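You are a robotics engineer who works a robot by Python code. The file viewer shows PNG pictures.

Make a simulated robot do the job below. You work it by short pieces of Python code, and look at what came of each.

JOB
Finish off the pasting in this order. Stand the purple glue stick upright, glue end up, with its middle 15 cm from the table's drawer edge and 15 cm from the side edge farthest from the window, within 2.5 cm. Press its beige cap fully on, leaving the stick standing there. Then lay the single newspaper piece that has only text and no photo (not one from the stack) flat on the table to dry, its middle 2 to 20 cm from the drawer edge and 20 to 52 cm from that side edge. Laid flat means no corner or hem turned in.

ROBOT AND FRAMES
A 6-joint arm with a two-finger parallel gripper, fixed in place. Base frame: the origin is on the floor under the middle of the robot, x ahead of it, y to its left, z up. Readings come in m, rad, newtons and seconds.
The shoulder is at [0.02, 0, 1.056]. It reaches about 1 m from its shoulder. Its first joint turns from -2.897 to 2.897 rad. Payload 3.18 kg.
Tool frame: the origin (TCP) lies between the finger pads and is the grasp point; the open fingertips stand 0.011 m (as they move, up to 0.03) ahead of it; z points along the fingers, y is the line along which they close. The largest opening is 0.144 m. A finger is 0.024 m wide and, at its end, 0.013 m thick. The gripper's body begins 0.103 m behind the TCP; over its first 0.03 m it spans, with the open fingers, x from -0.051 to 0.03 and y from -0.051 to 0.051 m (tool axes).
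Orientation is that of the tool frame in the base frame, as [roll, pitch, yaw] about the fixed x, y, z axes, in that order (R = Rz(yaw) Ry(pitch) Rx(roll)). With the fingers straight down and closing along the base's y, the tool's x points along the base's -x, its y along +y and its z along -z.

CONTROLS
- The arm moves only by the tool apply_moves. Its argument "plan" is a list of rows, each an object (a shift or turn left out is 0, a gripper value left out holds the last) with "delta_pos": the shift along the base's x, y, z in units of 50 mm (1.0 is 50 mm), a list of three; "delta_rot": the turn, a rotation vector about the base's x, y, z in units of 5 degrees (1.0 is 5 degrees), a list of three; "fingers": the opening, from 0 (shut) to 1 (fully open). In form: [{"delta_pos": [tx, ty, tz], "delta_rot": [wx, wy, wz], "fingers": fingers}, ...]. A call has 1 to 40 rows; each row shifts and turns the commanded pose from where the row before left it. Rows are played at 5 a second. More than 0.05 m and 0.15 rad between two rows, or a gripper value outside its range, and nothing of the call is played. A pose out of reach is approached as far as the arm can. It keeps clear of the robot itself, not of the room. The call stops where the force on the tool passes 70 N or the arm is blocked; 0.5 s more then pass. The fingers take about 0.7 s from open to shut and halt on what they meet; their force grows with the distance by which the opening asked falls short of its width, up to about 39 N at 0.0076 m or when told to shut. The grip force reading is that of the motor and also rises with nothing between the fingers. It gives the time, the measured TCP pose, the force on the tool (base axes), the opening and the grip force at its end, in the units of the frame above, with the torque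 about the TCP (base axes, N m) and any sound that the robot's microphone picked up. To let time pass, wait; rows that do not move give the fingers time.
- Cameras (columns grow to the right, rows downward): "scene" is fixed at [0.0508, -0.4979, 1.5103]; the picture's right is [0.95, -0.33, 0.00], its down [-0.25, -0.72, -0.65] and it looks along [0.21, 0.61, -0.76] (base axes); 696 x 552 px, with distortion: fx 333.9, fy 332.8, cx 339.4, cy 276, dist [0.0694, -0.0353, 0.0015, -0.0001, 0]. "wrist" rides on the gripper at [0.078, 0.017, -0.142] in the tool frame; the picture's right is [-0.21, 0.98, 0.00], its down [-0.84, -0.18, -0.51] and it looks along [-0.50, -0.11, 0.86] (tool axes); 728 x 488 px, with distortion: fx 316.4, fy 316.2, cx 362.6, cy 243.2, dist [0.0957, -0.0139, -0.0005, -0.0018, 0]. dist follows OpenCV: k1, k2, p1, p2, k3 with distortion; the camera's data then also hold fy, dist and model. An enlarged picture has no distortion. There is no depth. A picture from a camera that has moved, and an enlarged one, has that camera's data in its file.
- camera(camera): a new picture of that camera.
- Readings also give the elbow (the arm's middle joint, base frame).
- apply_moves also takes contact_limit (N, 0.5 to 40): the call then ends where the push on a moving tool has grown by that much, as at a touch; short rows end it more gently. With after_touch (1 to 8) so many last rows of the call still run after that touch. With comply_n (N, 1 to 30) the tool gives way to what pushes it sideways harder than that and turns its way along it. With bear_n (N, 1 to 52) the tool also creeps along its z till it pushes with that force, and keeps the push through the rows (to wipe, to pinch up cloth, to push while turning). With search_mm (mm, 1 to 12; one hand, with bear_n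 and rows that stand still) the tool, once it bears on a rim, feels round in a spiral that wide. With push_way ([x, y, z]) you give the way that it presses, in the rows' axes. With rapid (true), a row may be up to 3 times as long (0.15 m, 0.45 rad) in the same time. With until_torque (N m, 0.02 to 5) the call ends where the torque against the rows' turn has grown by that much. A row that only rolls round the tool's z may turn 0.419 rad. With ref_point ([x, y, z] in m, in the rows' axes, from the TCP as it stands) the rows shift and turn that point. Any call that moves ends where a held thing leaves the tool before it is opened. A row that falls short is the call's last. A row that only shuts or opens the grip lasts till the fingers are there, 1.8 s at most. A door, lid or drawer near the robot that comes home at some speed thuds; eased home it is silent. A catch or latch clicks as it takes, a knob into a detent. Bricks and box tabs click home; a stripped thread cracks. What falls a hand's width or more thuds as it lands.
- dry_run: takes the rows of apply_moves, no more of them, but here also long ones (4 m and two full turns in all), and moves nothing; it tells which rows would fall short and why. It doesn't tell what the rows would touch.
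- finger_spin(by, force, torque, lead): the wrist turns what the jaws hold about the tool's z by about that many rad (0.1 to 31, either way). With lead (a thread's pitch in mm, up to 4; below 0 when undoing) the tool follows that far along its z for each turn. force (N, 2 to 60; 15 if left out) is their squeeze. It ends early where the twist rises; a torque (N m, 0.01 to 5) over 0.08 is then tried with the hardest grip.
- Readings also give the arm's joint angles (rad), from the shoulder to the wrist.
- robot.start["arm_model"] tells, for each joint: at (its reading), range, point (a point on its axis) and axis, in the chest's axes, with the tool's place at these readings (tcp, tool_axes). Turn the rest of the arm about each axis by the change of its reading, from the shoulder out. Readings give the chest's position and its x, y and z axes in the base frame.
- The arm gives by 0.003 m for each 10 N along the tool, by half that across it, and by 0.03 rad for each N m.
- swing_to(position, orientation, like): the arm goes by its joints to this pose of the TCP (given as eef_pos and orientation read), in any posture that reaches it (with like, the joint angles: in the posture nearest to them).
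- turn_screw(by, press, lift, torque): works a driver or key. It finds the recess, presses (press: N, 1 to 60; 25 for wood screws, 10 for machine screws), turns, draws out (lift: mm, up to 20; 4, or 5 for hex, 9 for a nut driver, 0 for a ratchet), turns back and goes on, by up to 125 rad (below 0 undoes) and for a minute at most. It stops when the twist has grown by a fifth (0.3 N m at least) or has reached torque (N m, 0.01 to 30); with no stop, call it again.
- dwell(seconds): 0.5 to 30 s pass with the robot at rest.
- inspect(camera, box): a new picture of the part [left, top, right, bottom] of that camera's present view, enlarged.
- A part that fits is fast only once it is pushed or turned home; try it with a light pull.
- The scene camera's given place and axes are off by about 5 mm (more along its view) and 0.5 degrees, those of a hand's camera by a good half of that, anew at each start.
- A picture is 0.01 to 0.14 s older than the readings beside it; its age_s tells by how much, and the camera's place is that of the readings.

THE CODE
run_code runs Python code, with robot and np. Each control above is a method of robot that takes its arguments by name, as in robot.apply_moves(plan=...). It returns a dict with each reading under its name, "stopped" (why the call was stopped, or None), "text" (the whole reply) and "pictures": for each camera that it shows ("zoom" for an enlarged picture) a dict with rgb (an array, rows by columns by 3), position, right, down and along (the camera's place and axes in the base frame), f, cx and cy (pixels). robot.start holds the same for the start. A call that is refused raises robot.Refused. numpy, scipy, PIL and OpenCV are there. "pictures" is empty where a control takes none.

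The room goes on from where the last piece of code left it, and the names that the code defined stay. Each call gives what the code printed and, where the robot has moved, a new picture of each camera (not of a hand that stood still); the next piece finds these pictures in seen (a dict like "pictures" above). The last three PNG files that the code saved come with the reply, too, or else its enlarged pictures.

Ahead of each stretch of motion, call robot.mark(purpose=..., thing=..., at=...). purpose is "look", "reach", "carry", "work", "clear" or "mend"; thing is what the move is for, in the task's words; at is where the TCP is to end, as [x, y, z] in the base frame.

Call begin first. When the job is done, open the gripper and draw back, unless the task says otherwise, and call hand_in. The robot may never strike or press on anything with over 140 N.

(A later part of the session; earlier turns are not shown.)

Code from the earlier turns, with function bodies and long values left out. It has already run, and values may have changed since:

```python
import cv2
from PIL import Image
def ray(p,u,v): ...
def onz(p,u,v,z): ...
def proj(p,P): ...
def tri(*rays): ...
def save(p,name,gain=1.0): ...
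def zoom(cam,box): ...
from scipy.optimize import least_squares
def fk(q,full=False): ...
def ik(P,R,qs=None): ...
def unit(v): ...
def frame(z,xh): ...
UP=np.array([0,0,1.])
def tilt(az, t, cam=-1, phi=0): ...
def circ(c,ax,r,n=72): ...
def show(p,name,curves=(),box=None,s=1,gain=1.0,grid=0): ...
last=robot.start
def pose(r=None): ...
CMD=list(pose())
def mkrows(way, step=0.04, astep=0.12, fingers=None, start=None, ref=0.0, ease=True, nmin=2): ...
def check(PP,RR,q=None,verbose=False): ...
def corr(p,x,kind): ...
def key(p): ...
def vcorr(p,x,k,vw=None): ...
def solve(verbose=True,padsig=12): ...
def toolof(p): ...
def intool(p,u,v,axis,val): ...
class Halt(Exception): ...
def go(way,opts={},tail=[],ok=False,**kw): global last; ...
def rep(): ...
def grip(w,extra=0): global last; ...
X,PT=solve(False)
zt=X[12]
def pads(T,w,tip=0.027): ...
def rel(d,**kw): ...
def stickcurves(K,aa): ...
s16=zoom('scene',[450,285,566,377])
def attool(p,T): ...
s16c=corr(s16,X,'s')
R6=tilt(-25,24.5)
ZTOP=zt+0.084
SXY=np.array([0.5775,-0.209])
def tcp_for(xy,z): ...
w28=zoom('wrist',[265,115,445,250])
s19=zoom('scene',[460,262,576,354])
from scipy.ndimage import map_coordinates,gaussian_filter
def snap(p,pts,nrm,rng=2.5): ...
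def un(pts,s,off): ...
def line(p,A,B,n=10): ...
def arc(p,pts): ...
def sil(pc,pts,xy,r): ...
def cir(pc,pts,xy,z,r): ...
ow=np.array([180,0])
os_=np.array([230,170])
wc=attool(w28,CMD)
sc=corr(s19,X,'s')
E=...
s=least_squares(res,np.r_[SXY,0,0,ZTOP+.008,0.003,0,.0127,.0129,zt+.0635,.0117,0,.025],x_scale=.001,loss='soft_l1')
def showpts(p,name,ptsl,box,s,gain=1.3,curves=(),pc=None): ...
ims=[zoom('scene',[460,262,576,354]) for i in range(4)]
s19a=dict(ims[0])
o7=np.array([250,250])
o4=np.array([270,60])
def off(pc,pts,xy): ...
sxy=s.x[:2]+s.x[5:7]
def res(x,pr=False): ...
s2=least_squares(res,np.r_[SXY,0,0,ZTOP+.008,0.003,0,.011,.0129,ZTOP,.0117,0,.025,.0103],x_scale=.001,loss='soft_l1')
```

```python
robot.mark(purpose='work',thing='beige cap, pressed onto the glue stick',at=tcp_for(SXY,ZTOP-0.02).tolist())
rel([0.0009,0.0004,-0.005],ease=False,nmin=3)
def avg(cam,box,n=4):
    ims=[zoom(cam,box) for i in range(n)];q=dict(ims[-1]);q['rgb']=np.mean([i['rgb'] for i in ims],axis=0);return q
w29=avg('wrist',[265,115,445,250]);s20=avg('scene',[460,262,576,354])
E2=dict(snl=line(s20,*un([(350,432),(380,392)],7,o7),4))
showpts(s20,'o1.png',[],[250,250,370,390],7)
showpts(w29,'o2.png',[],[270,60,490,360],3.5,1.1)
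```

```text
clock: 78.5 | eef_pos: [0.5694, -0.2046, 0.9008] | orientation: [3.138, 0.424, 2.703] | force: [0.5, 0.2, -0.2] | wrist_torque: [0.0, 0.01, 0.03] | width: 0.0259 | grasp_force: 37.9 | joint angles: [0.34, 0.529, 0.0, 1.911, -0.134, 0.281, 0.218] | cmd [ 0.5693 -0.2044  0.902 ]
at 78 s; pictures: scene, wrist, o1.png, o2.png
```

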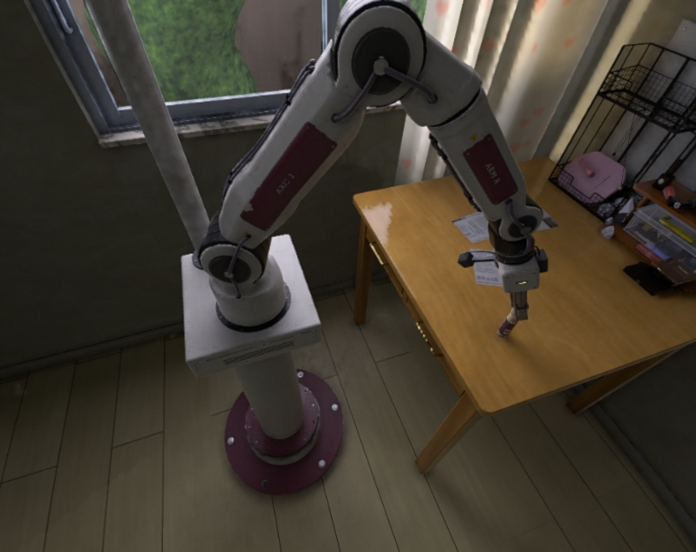

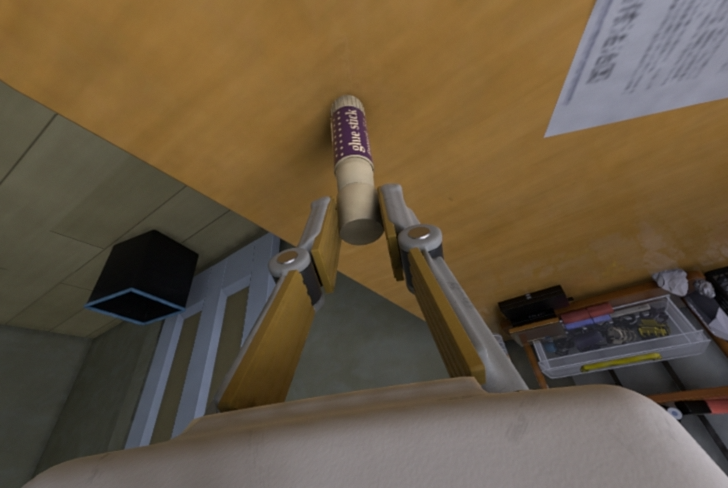

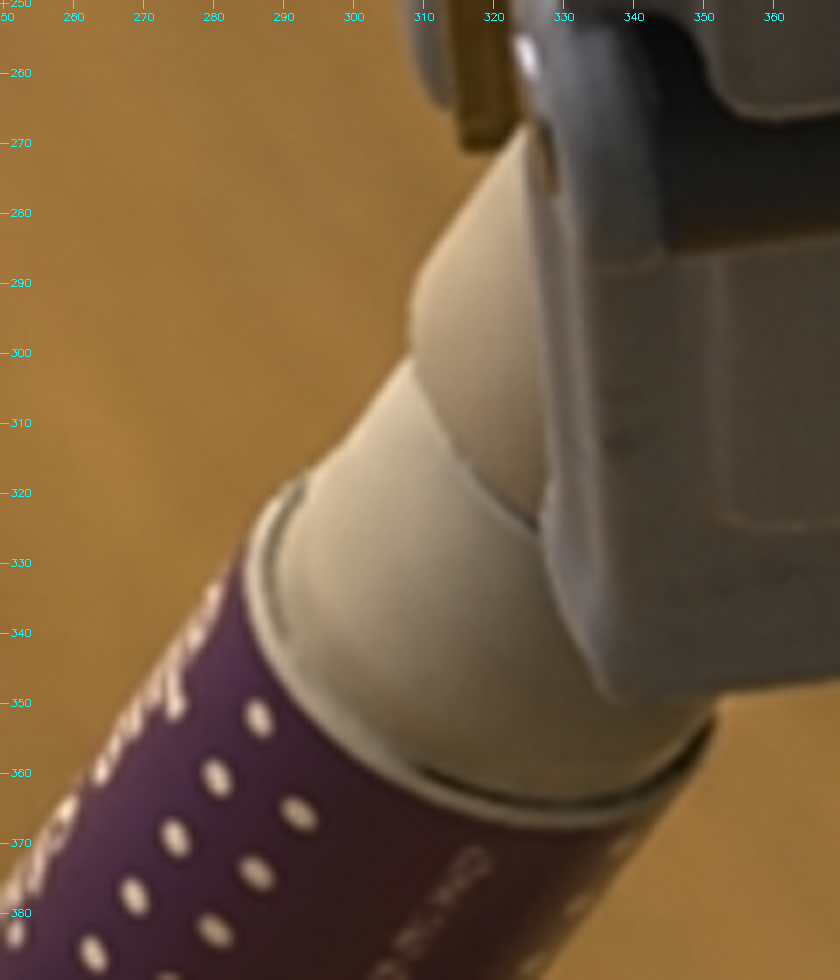

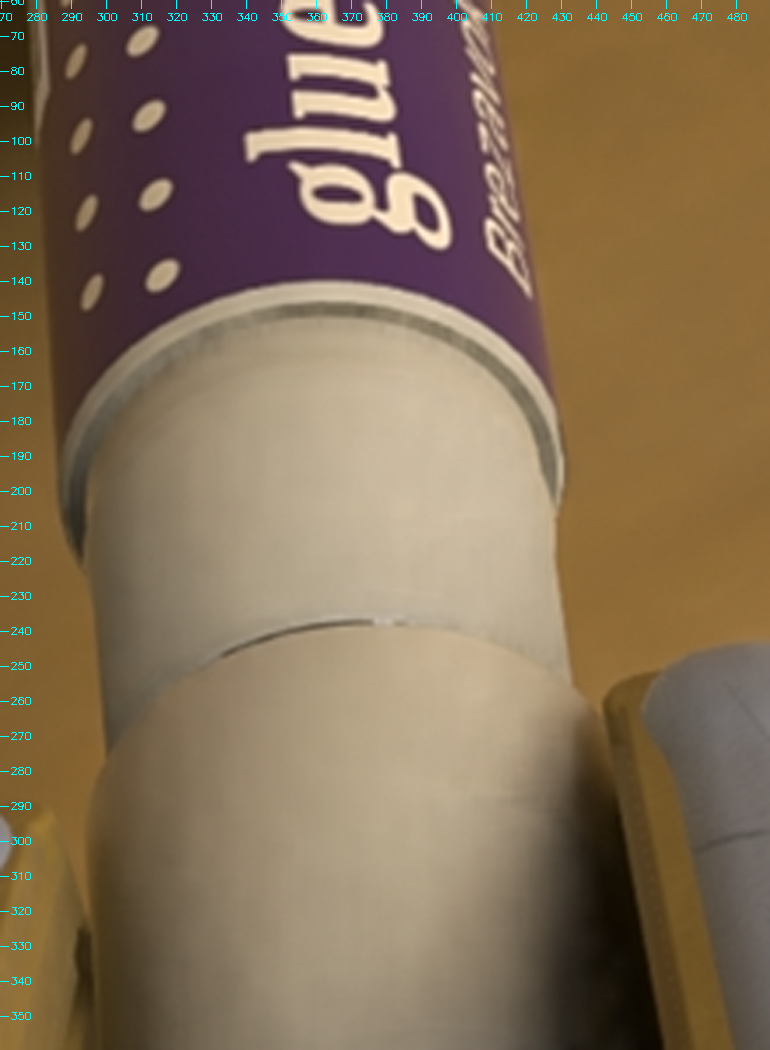

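```python
def measure(wp,sp,wl,wr,scl):
    wc=attool(wp,CMD);sc=corr(sp,X,'s');xy=s2.x[:2];sxy=xy+s2.x[5:7]
    nl=np.median(off(wc,line(wp,*wl,6),xy));nr=np.median(off(wc,line(wp,*wr,6),xy))
    capc=CMD[0][:2]-np.array([0.5684,-0.2048])+s2.x[:2]+s2.x[2:4]
    o,d=ray(wc,365,240);n=unit(np.cross(UP,d))[:2]
    ew=(capc-xy)@n*1000-(nr-nl)/2
    cl=np.median(off(sc,line(sp,*scl,8),sxy));es=-(cl-s2.x[8]*1000)
    o,d=ray(sc,330,300);n2=unit(np.cross(d,UP))[:2]
    print(nl,nr,cl,'ew',ew,n,'es',es,n2,'offset mm',np.linalg.solve([n,n2],[ew,es]))
measure(w29,s20,un([(95,620),(104,730)],3.5,o4),un([(558,570),(570,660)],3.5,o4),un([(428,262),(515,138)],7,o7))
```

```text
11.6 10.7 12.94 ew 0.4444793219991763 [0.5366 0.8438] es -0.3795804230121913 [ 0.482  -0.8762] offset mm [0.0788 0.4766]
at 78 s; pictures: none, as the robot has not moved
```

```python
p0=CMD[0].copy();PXY=p0[:2]+[0,-0.0003]
go([(np.r_[PXY,p0[2]-0.0015],R6),(np.r_[PXY,p0[2]-0.024],R6)],ease=False,nmin=16,opts={'contact_limit':3.0},ok=True)
print(fk(np.array(last['joint angles']))[0])
w30=avg('wrist',[265,115,445,250]);s21=avg('scene',[460,262,576,354])
show(s21,'o1.png',[],[200,200,420,470],3.5,1.3)
show(w30,'o2.png',[],[180,0,560,485],2,1.2)
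```

```text
clock: 82.3 | eef_pos: [0.5713, -0.2048, 0.8796] | orientation: [3.137, 0.422, 2.704] | force: [0.4, 0.5, -0.4] | wrist_torque: [0.04, 0.01, -0.01] | width: 0.0259 | grasp_force: 38.7 | joint angles: [0.34, 0.569, 0.0, 1.923, -0.162, 0.232, 0.246] | heard: snap | stopped in row 16: the force on the tool changed by as much as was asked; the commanded pose now lies on the row's line, as far along as the tool got | cmd [ 0.5713 -0.2048  0.8796]
[ 0.5702 -0.2036  0.8802]
at 82 s; pictures: scene, wrist, o1.png, o2.png
```

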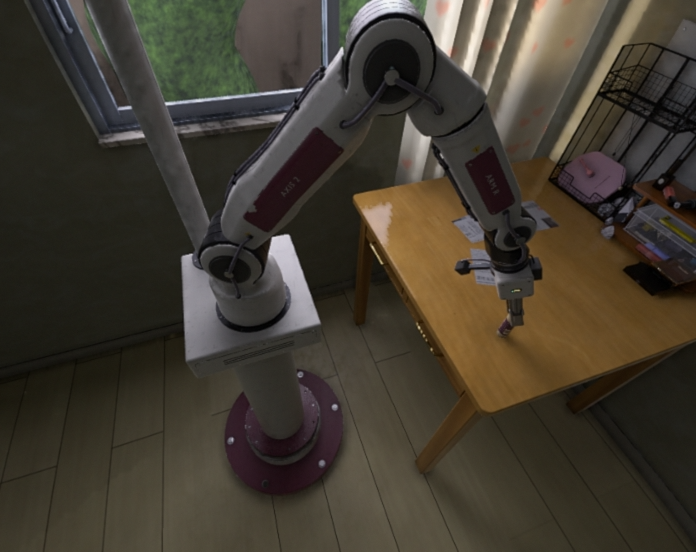

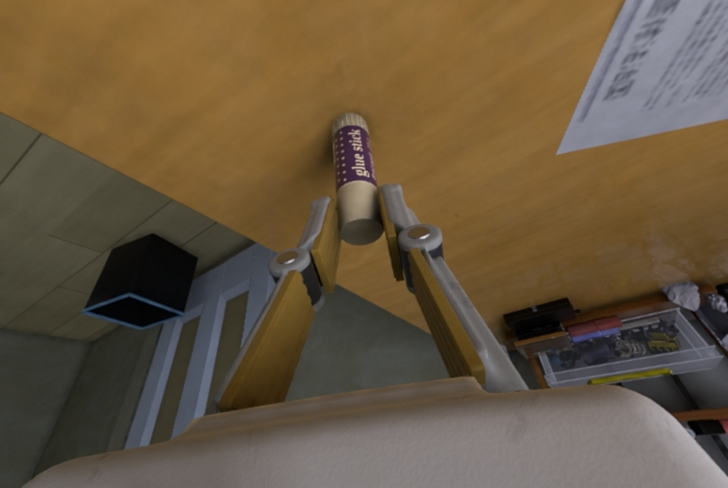

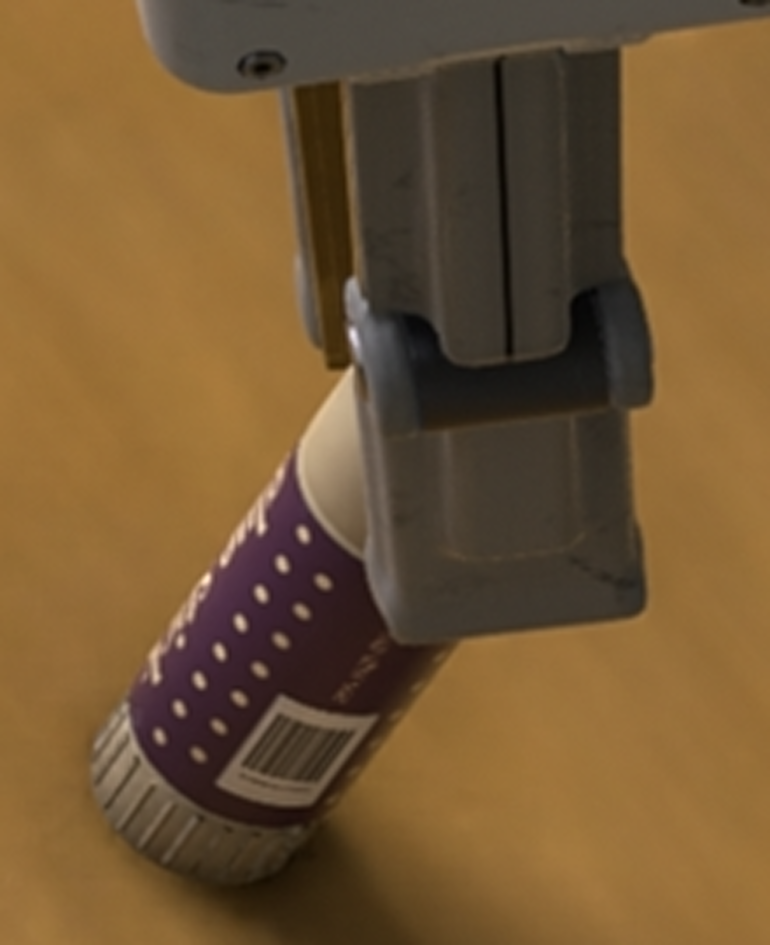

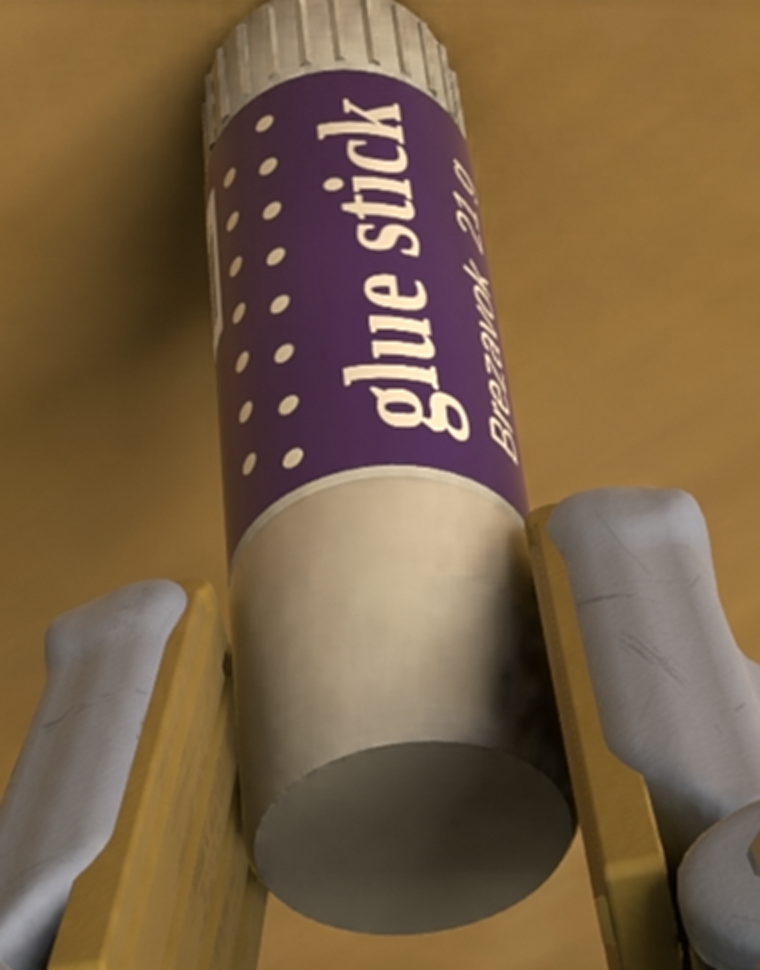

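```python
CMD[:]=[np.r_[PXY,0.880],R6]
rel([0,0,-0.007],ease=False,nmin=7,opts={'contact_limit':12.0},ok=True)
CMD[:]=[np.r_[PXY,CMD[0][2]],R6]
w31=avg('wrist',[265,115,445,250],2)
go([(np.r_[PXY,0.884],R6)],ease=False,nmin=2)
w32=avg('wrist',[265,115,445,250],2);s22=avg('scene',[460,262,576,354],2)
save(np.hstack([w['rgb'][:,240:500] for w in (w30,w31,w32)]),'o1.png',1.2)
show(s22,'o2.png',[],[200,200,420,470],3.5,1.3)
```

```text
clock: 84.6 | eef_pos: [0.5716, -0.205, 0.8793] | orientation: [3.137, 0.429, 2.702] | force: [-0.1, -0.4, 1.7] | wrist_torque: [-0.03, -0.03, 0.01] | width: 0.0259 | grasp_force: 38.4 | joint angles: [0.34, 0.569, 0.0, 1.927, -0.169, 0.22, 0.255] | stopped in row 7: the force on the tool changed by as much as was asked; the commanded pose now lies on the row's line, as far along as the tool got | cmd [ 0.5716 -0.205   0.8793]
clock: 85.4 | eef_pos: [0.5698, -0.2063, 0.8832] | orientation: [3.139, 0.429, 2.704] | force: [-0.3, -0.1, -0.4] | wrist_torque: [0.0, 0.01, 0.0] | width: 0.0259 | grasp_force: 38.0 | joint angles: [0.342, 0.56, 0.0, 1.925, -0.159, 0.232, 0.243] | cmd [ 0.5693 -0.2047  0.884 ]
at 85 s; pictures: scene, wrist, o1.png, o2.png
```

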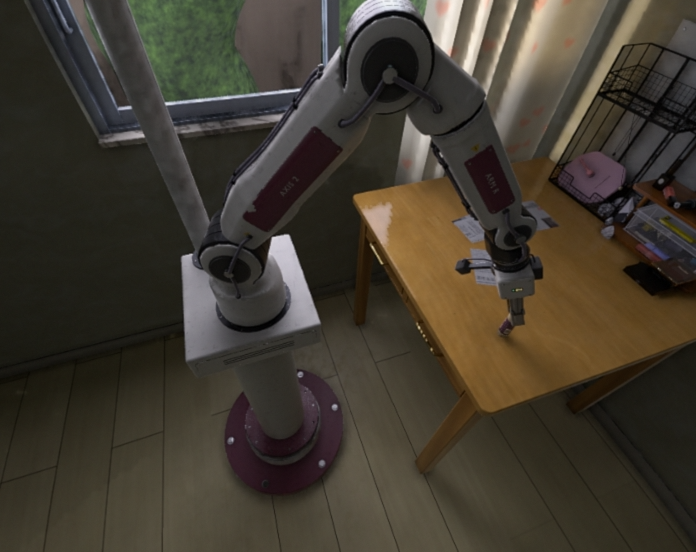

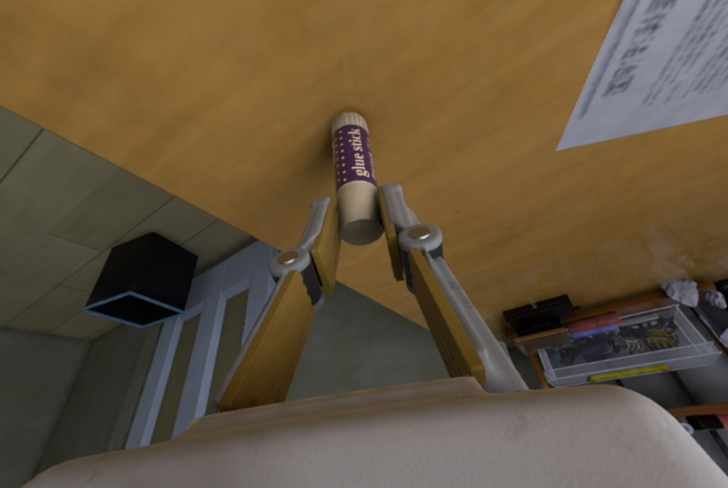

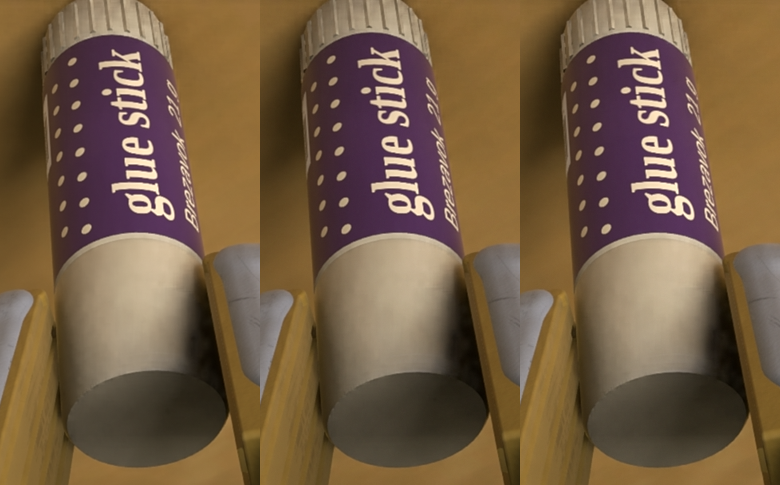

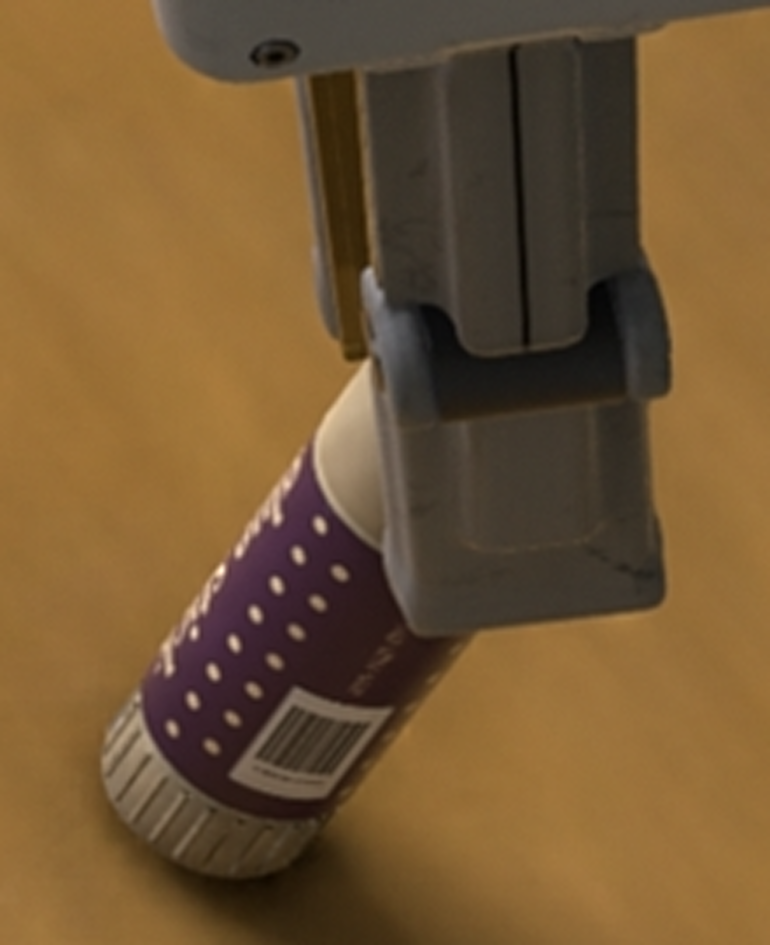

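```python
go([(np.r_[PXY,0.877],R6)],ease=False,nmin=6,opts={'contact_limit':2.0},ok=True)
if last['stopped']:
    CMD[:]=[np.r_[PXY,0.8798],R6]
    robot.mark(purpose='clear',thing='capped glue stick',at=(CMD[0]+0.05*UP).tolist())
    grip(0.055)
s23=avg('scene',[460,262,576,354],2)
w33=zoom('wrist',[195,75,525,296])
print([PT[n] for n in ('p1','p2','p3','p4')])
```

```text
clock: 87.1 | eef_pos: [0.57, -0.205, 0.8797] | orientation: [3.139, 0.429, 2.704] | force: [-0.1, 0.2, 0.7] | wrist_torque: [0.03, -0.02, -0.09] | width: 0.0259 | grasp_force: 37.7 | joint angles: [0.34, 0.567, 0.0, 1.929, -0.173, 0.222, 0.258] | stopped in row 6: the force on the tool changed by as much as was asked; the commanded pose now lies on the row's line, as far along as the tool got | cmd [ 0.57   -0.205   0.8797]
clock: 87.9 | eef_pos: [0.57, -0.205, 0.8796] | orientation: [3.139, 0.429, 2.704] | force: [0.3, -0.3, -0.4] | mean force: [0.13, -0.2, -0.17] | wrist_torque: [0.01, 0.0, -0.01] | width: 0.0549 | grasp_force: 0.1 | joint angles: [0.34, 0.567, 0.0, 1.929, -0.173, 0.222, 0.258] | cmd [ 0.5693 -0.2047  0.8798]
[array([0.6756, 0.0771, 0.7814]), array([0.7683, 0.0323, 0.7818]), array([ 0.7061, -0.0947,  0.7816]), array([ 0.6138, -0.0492,  0.7821])]
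at 88 s; pictures: scene, wrist, 137_zoom.png, 138_zoom.png, 139_zoom.png
```

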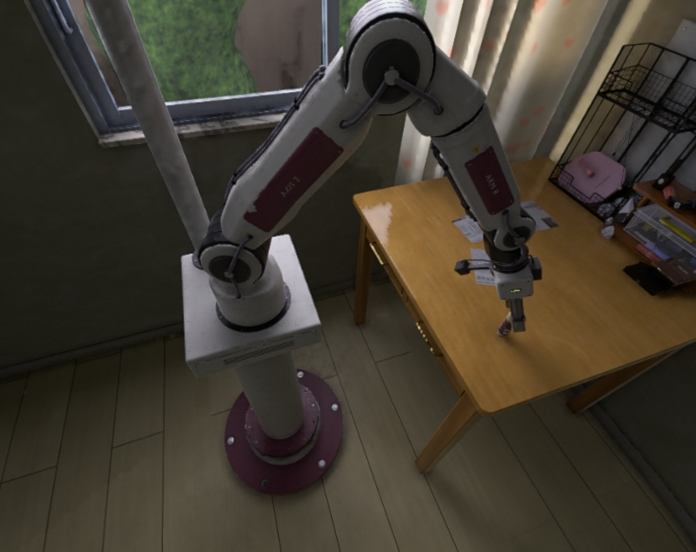

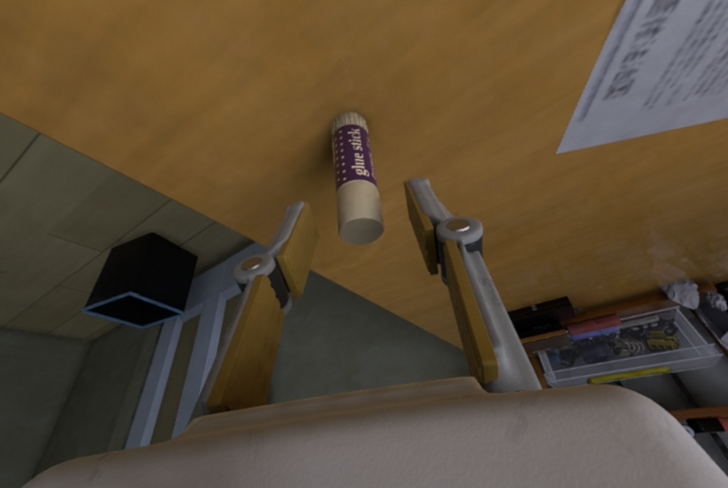

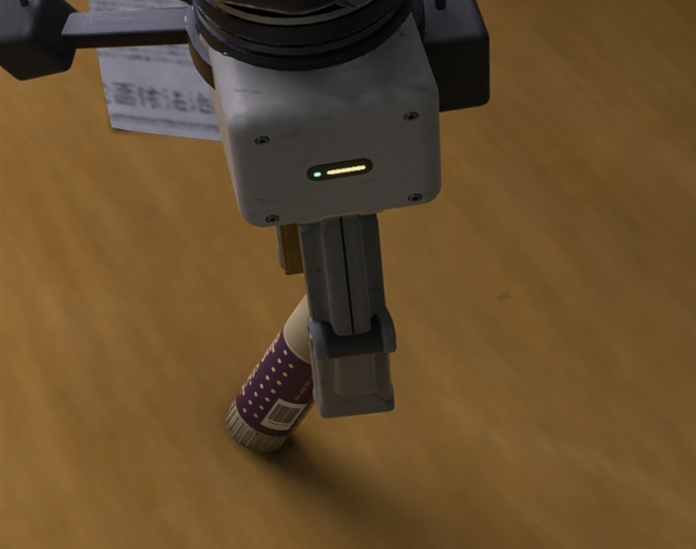

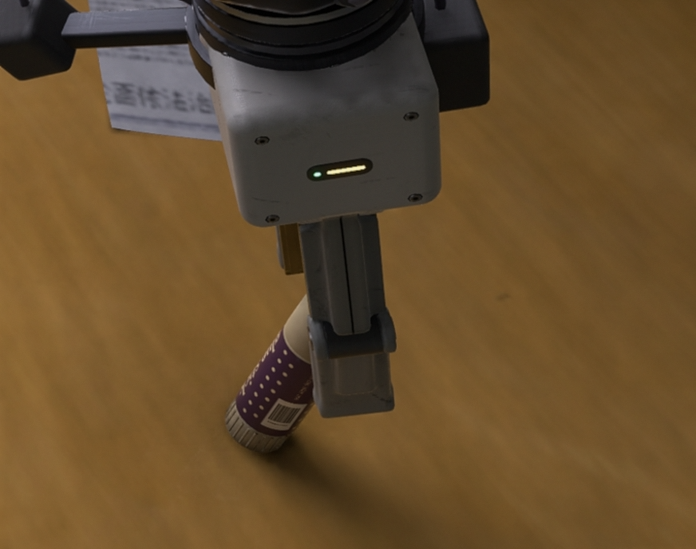

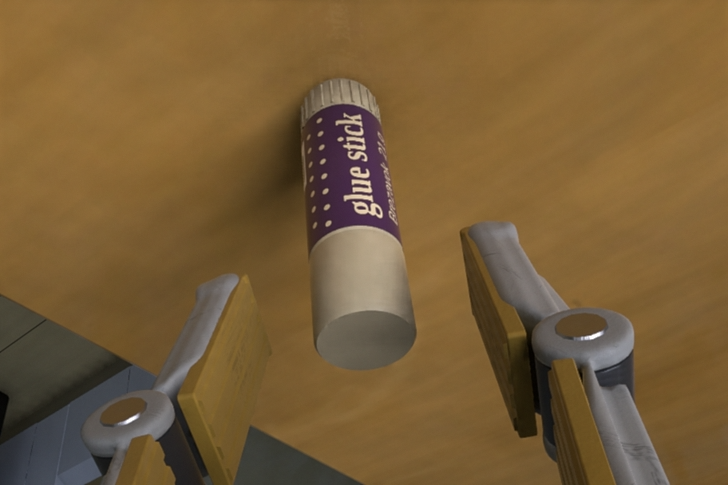

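```python
PC=np.mean([PT[n] for n in ('p1','p2','p3','p4')],axis=0);print(PC)
R7=tilt(-25,11);TIP=0.029
PP0=np.r_[PC[:2]+[-0.010,0.004],zt+0.0023]
p0=CMD[0]+TIP*R6[:,2]
way=[(p0+[-0.002,0.002,0.04],tilt(-25,23)),(p0+[0.022,0.06,0.045],tilt(-25,19)),(PP0+[-0.008,-0.015,0.035],R7),(PP0+0.005*UP,R7)]
rows,PP,RR=mkrows(way,ref=TIP,step=0.025);check(PP,RR)
robot.mark(purpose='reach',thing='text-only newspaper piece',at=(PP0-TIP*R7[:,2]).tolist())
go(way,ref=TIP,step=0.025)
go([(PP0-0.004*UP,R7)],ref=TIP,ease=False,nmin=7,opts={'contact_limit':2.5},ok=True)
s24=zoom('scene',[420,215,556,323])
```

```text
[ 0.6909 -0.0086  0.7817]
ik err 0.0000 max dq [0.06 0.05 0.05 0.03 0.07 0.07] q5 range 0.22 0.71 end [-0.03  0.9   1.39 -0.14  0.68  0.56]
clock: 91.5 | eef_pos: [0.6775, -0.0034, 0.8152] | orientation: [3.141, 0.196, 2.704] | force: [0.1, -0.5, -0.5] | wrist_torque: [-0.01, -0.01, 0.02] | width: 0.0549 | grasp_force: 0.0 | joint angles: [-0.03, 0.902, 0.0, 1.389, -0.138, 0.679, 0.567] | cmd [ 0.6759 -0.0023  0.8175]
clock: 93.1 | eef_pos: [0.6755, -0.0022, 0.8123] | orientation: [3.141, 0.196, 2.704] | force: [0.8, 1.0, 1.0] | wrist_torque: [-0.02, 0.0, 0.02] | width: 0.0549 | grasp_force: 0.0 | joint angles: [-0.03, 0.906, 0.0, 1.395, -0.14, 0.672, 0.571] | stopped in row 6: the force on the tool changed by as much as was asked; the commanded pose now lies on the row's line, as far along as the tool got | cmd [ 0.6755 -0.0022  0.8123]
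at 93 s; pictures: scene, wrist, 143_zoom.png
```

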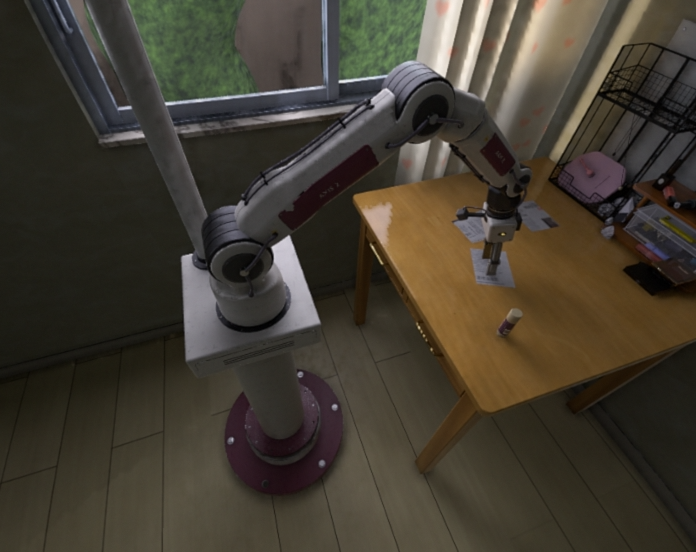

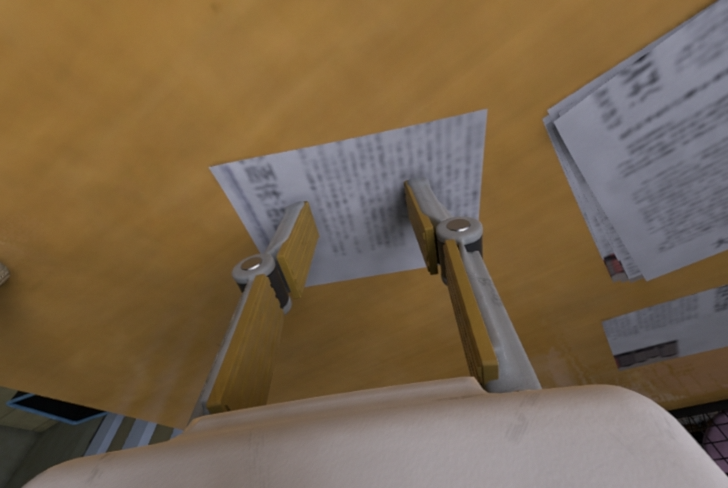

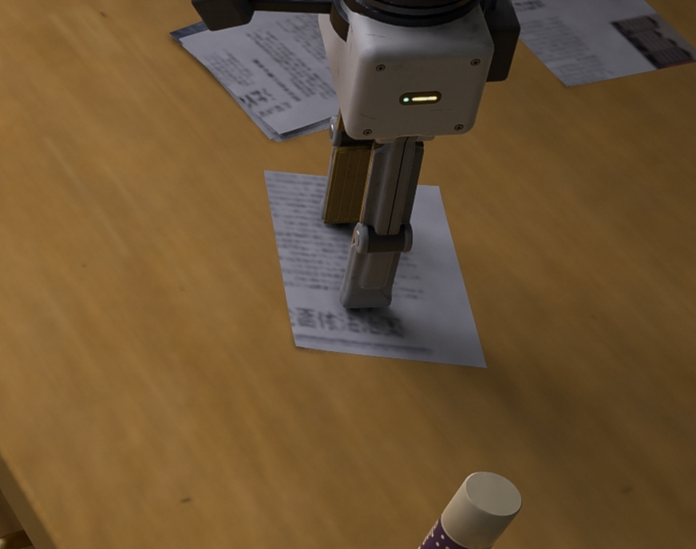

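```python
CMD[1]=R7
robot.mark(purpose='carry',thing='text-only newspaper piece',at=(CMD[0]+[-0.14,0,0]).tolist())
rows=[{},{}]+[{'delta_pos':[-d/0.05,0,0]} for d in (0.002,0.004,0.006,0.008,0.008,0.007,0.005)]
last=robot.apply_moves(plan=rows,bear_n=3.5);CMD[0]=CMD[0]+[-0.04,0,0];rep()
s25=zoom('scene',[420,215,556,323])
```

```text
clock: 95.4 | eef_pos: [0.6392, -0.0032, 0.8126] | orientation: [3.141, 0.197, 2.706] | force: [1.9, -0.1, 7.3] | wrist_torque: [-0.06, 0.01, 0.0] | width: 0.0549 | grasp_force: 0.1 | joint angles: [-0.033, 0.829, 0.0, 1.566, -0.164, 0.576, 0.597] | cmd [ 0.6355 -0.0022  0.8123]
at 95 s; pictures: scene, wrist, 146_zoom.png
```

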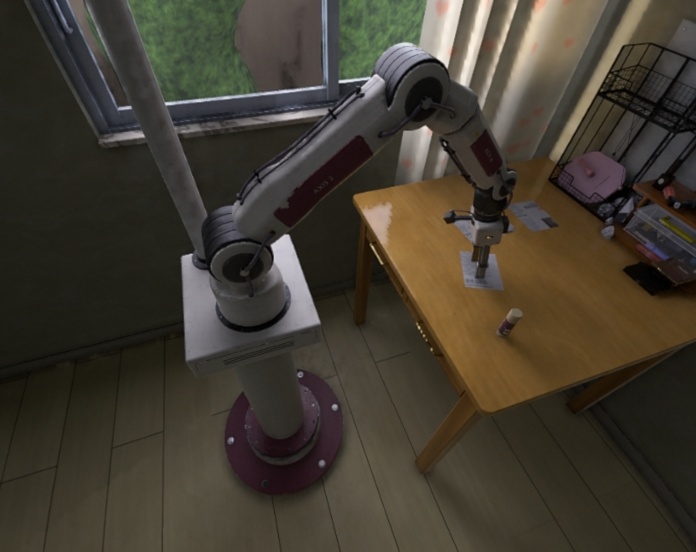

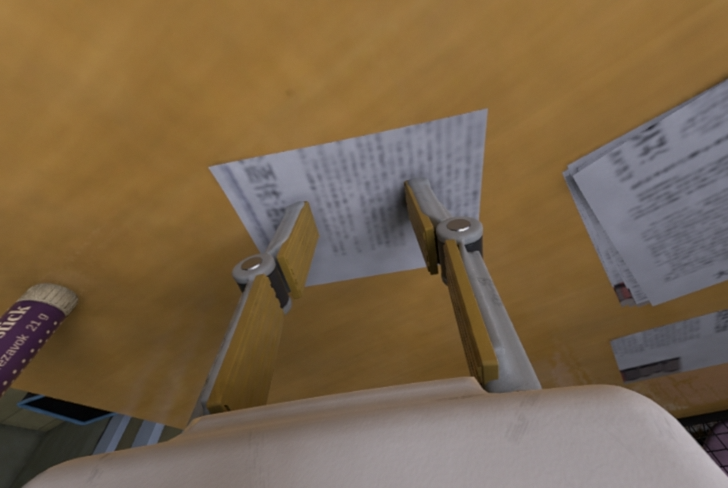

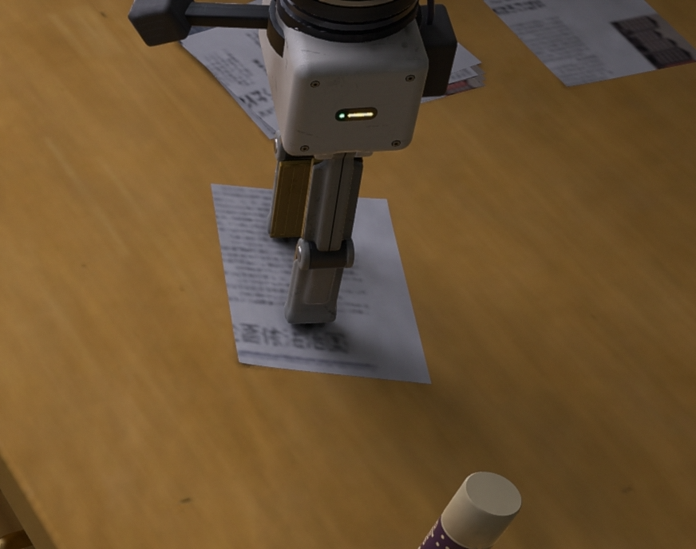

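```python
ds=[0.003,0.007]+[0.0106]*8+[0.007,0.003]
rows=[{'delta_pos':[-d/0.05,0.07*d/0.05,0]} for d in ds]
last=robot.apply_moves(plan=rows,bear_n=3.5);CMD[:]=[pose()[0],R7];rep()
s26=zoom('scene',[395,225,531,333])
```

```text
clock: 98.3 | eef_pos: [0.5353, 0.0031, 0.8111] | orientation: [3.137, 0.199, 2.704] | force: [2.5, -1.1, 10.6] | wrist_torque: [0.05, -0.01, -0.01] | width: 0.0549 | grasp_force: 0.1 | joint angles: [-0.054, 0.649, 0.0, 1.976, -0.262, 0.349, 0.73] | cmd [0.5353 0.0031 0.8111]
at 98 s; pictures: scene, wrist, 149_zoom.png
```

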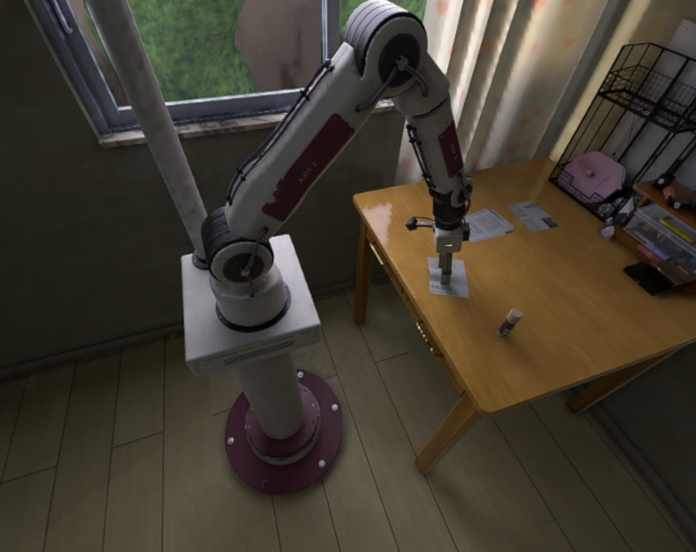

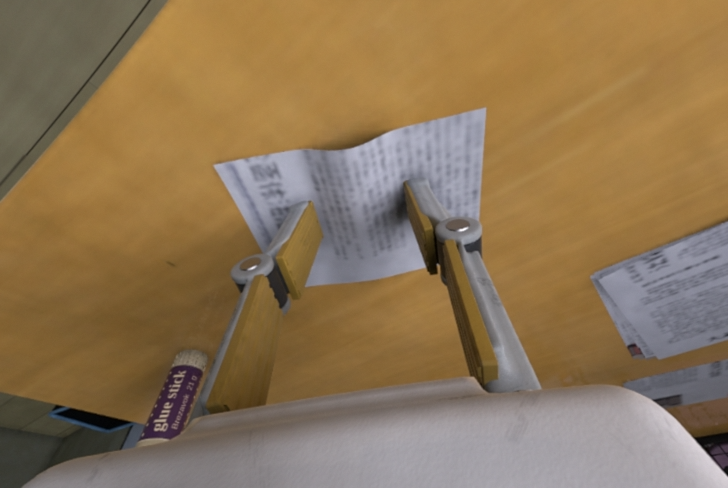

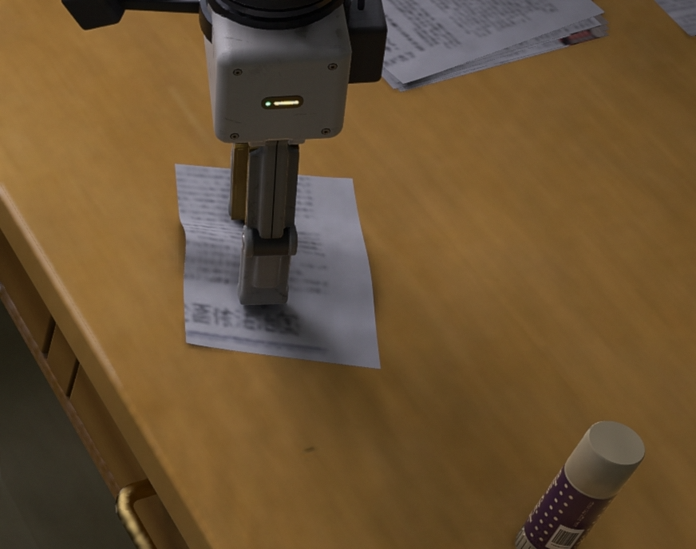

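```python
robot.mark(purpose='clear',thing='text-only newspaper piece',at=(CMD[0]+[-0.03,0.02,0.12]).tolist())
rel([0,0,0.002],ease=False,nmin=2)
s27=zoom('scene',[395,225,531,333])
```

```text
clock: 98.8 | eef_pos: [0.5338, 0.0031, 0.8109] | orientation: [3.138, 0.196, 2.705] | force: [1.1, -0.4, 7.8] | wrist_torque: [-0.01, -0.01, 0.02] | width: 0.0549 | grasp_force: 0.1 | joint angles: [-0.054, 0.649, 0.0, 1.974, -0.258, 0.354, 0.726] | cmd [0.5353 0.0031 0.8131]
at 99 s; pictures: scene, wrist, 152_zoom.png
```

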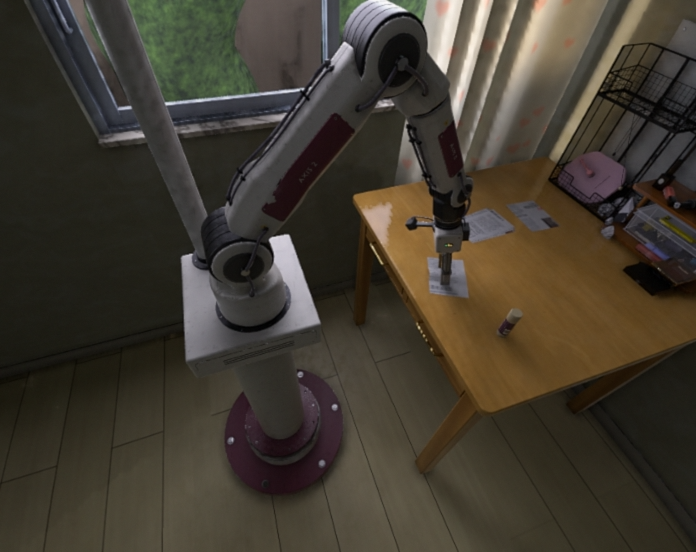

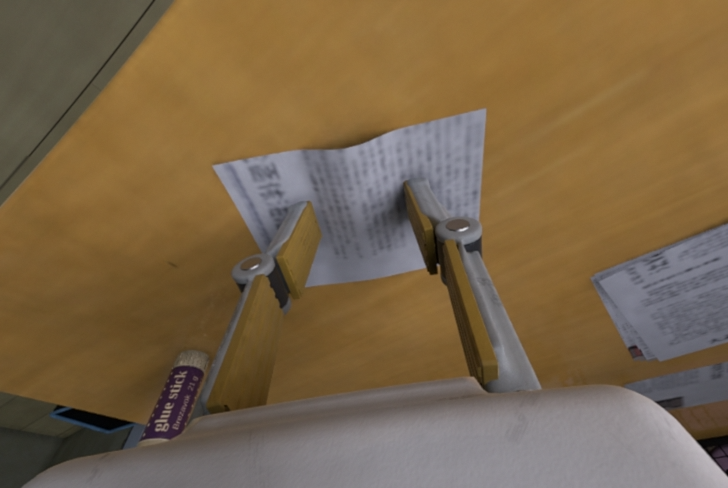

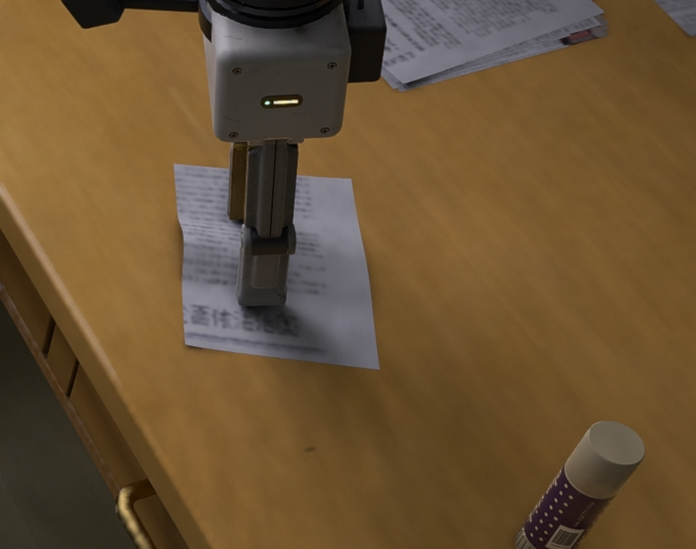

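```python
last=robot.apply_moves(plan=[{'delta_pos':[0,0,0.02]},{'delta_pos':[0,0,0.02],'fingers':0.0585/0.144},{},{}]);CMD[0]=CMD[0]+[0,0,0.002];rep()
s28=zoom('scene',[395,225,531,333])
```

```text
clock: 99.8 | eef_pos: [0.5341, 0.003, 0.8123] | orientation: [3.138, 0.197, 2.706] | force: [0.6, 0.1, 3.2] | mean force: [0.14, 0.13, 4.11] | wrist_torque: [-0.01, 0.0, 0.0] | width: 0.0584 | grasp_force: 0.0 | joint angles: [-0.052, 0.648, 0.0, 1.979, -0.26, 0.349, 0.726] | cmd [0.5353 0.0031 0.8151]
at 100 s; pictures: scene, wrist, 155_zoom.png
```

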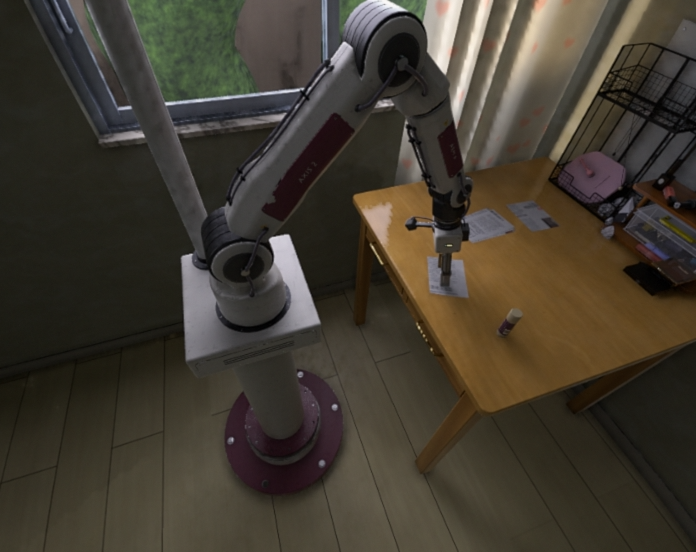

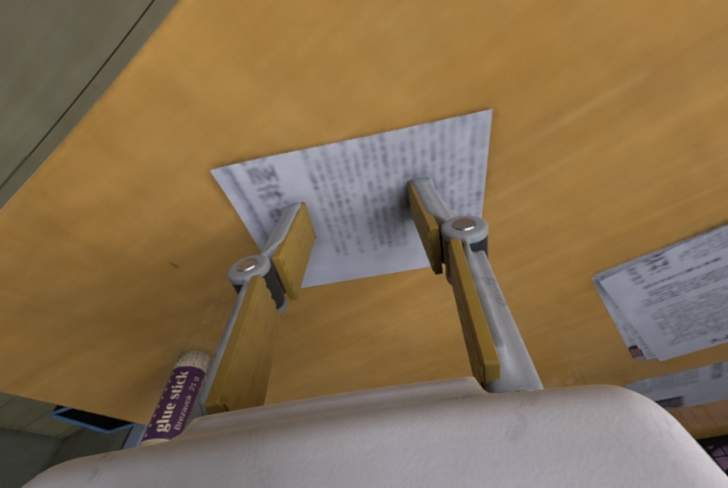

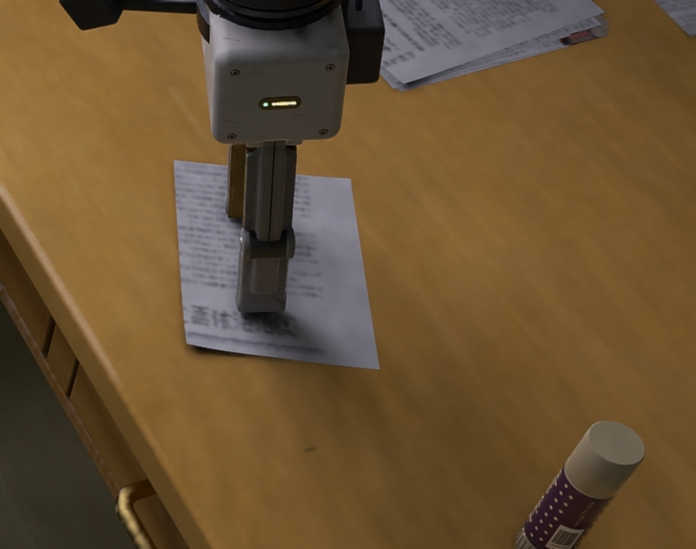

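```python
p0=CMD[0].copy()
way=[(p0+[0,0,0.03],R7),(p0+[-0.02,0.008,0.09],R7),(p0+[-0.08,0.03,0.16],R7)]
rows,PP,RR=mkrows(way,step=0.022);check(PP,RR)
rows[3]['fingers']=1.0
robot.mark(purpose='clear',thing='text-only newspaper piece',at=PP[-1].tolist())
last=robot.apply_moves(plan=rows);CMD[:]=[PP[-1],RR[-1]];rep()
s29=zoom('scene',[405,240,535,343])
s30=zoom('scene',[340,130,696,430])
w34=zoom('wrist',[60,20,480,302])
```

```text
ik err 0.0000 max dq [0.02 0.05 0.03 0.02 0.04 0.02] q5 range 0.37 0.68 end [-0.14  0.21  2.1  -0.17  0.68  0.69]
clock: 102.6 | eef_pos: [0.4522, 0.0347, 0.9703] | orientation: [3.136, 0.197, 2.706] | force: [-1.2, 0.1, -0.7] | wrist_torque: [0.03, -0.01, 0.0] | width: 0.1438 | grasp_force: 0.2 | joint angles: [-0.141, 0.204, 0.0, 2.122, -0.168, 0.656, 0.702] | cmd [0.4553 0.0331 0.9751]
at 103 s; pictures: scene, wrist, 158_zoom.png, 159_zoom.png, 160_zoom.png
```

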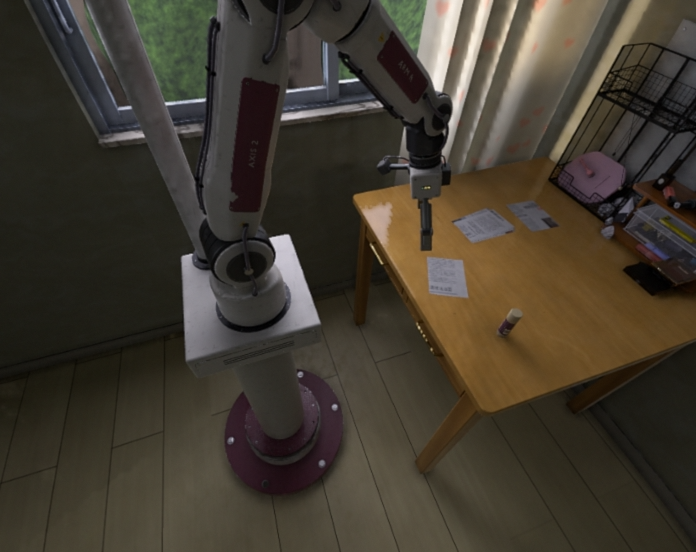

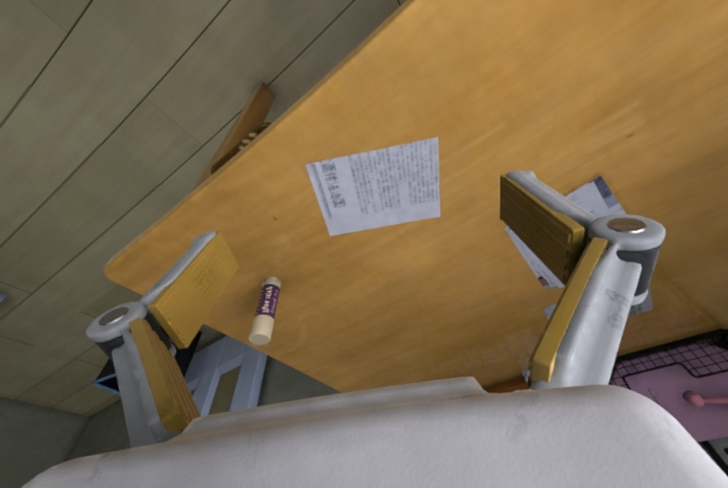

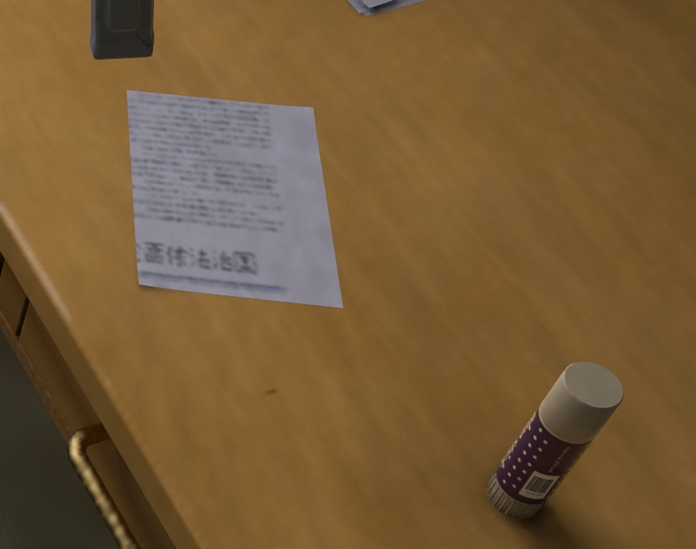

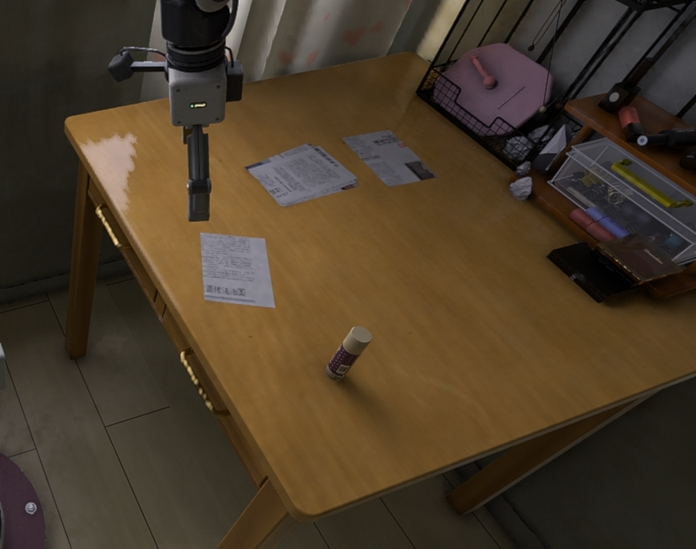

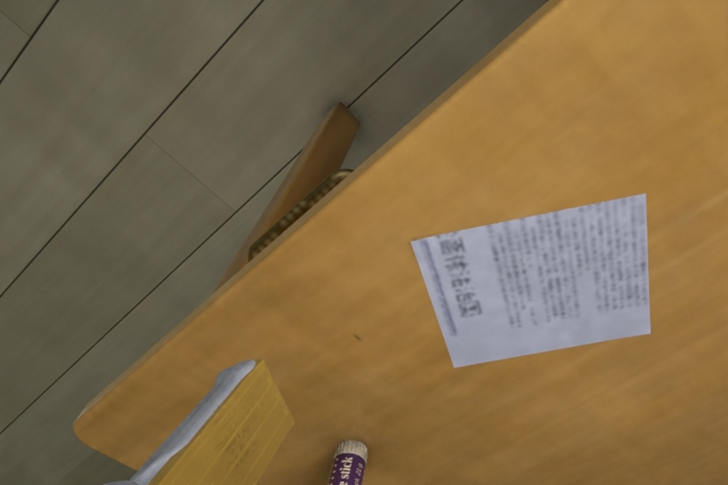

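```python
c=corr(s29,X,'s');w=corr(w34,X,'w')
Ps=np.array([onz(c,*q,zt) for q in [(127,90),(313,107),(343,308),(139,285)]])
Pw=np.array([onz(w,*q,zt) for q in [(646,193),(651,334),(454,368),(411,241)]])
ed=np.array([0.427,-0.359])
for P in (Ps,Pw): print('paper middle from edges',P.mean(0)[:2]-ed,'sides',np.linalg.norm(P-np.roll(P,1,0),axis=1))
print('stick from edges',onz(c,593,385,zt+0.0895)[:2]-ed)
W=corr(seen['wrist'],X,'w');print('wrist: stick',onz(W,259,338,zt+0.0895),'side edge',onz(W,300,371,zt),onz(w,110,457,zt),'drawer edge',onz(w,400,142,zt))
```

```text
paper middle from edges [0.122  0.3594] sides [0.1407 0.1035 0.1425 0.1029]
paper middle from edges [0.1193 0.3576] sides [0.1406 0.1038 0.1411 0.1022]
stick from edges [0.1541 0.1525]
wrist: stick [ 0.5759 -0.2083  0.8712] side edge [ 0.7898 -0.3581  0.7817] [ 0.4603 -0.3594  0.7817] drawer edge [ 0.4239 -0.007   0.7817]
at 103 s; pictures: none, as the robot has not moved
```

Request:
hand_in()

```text
Handed in.
```

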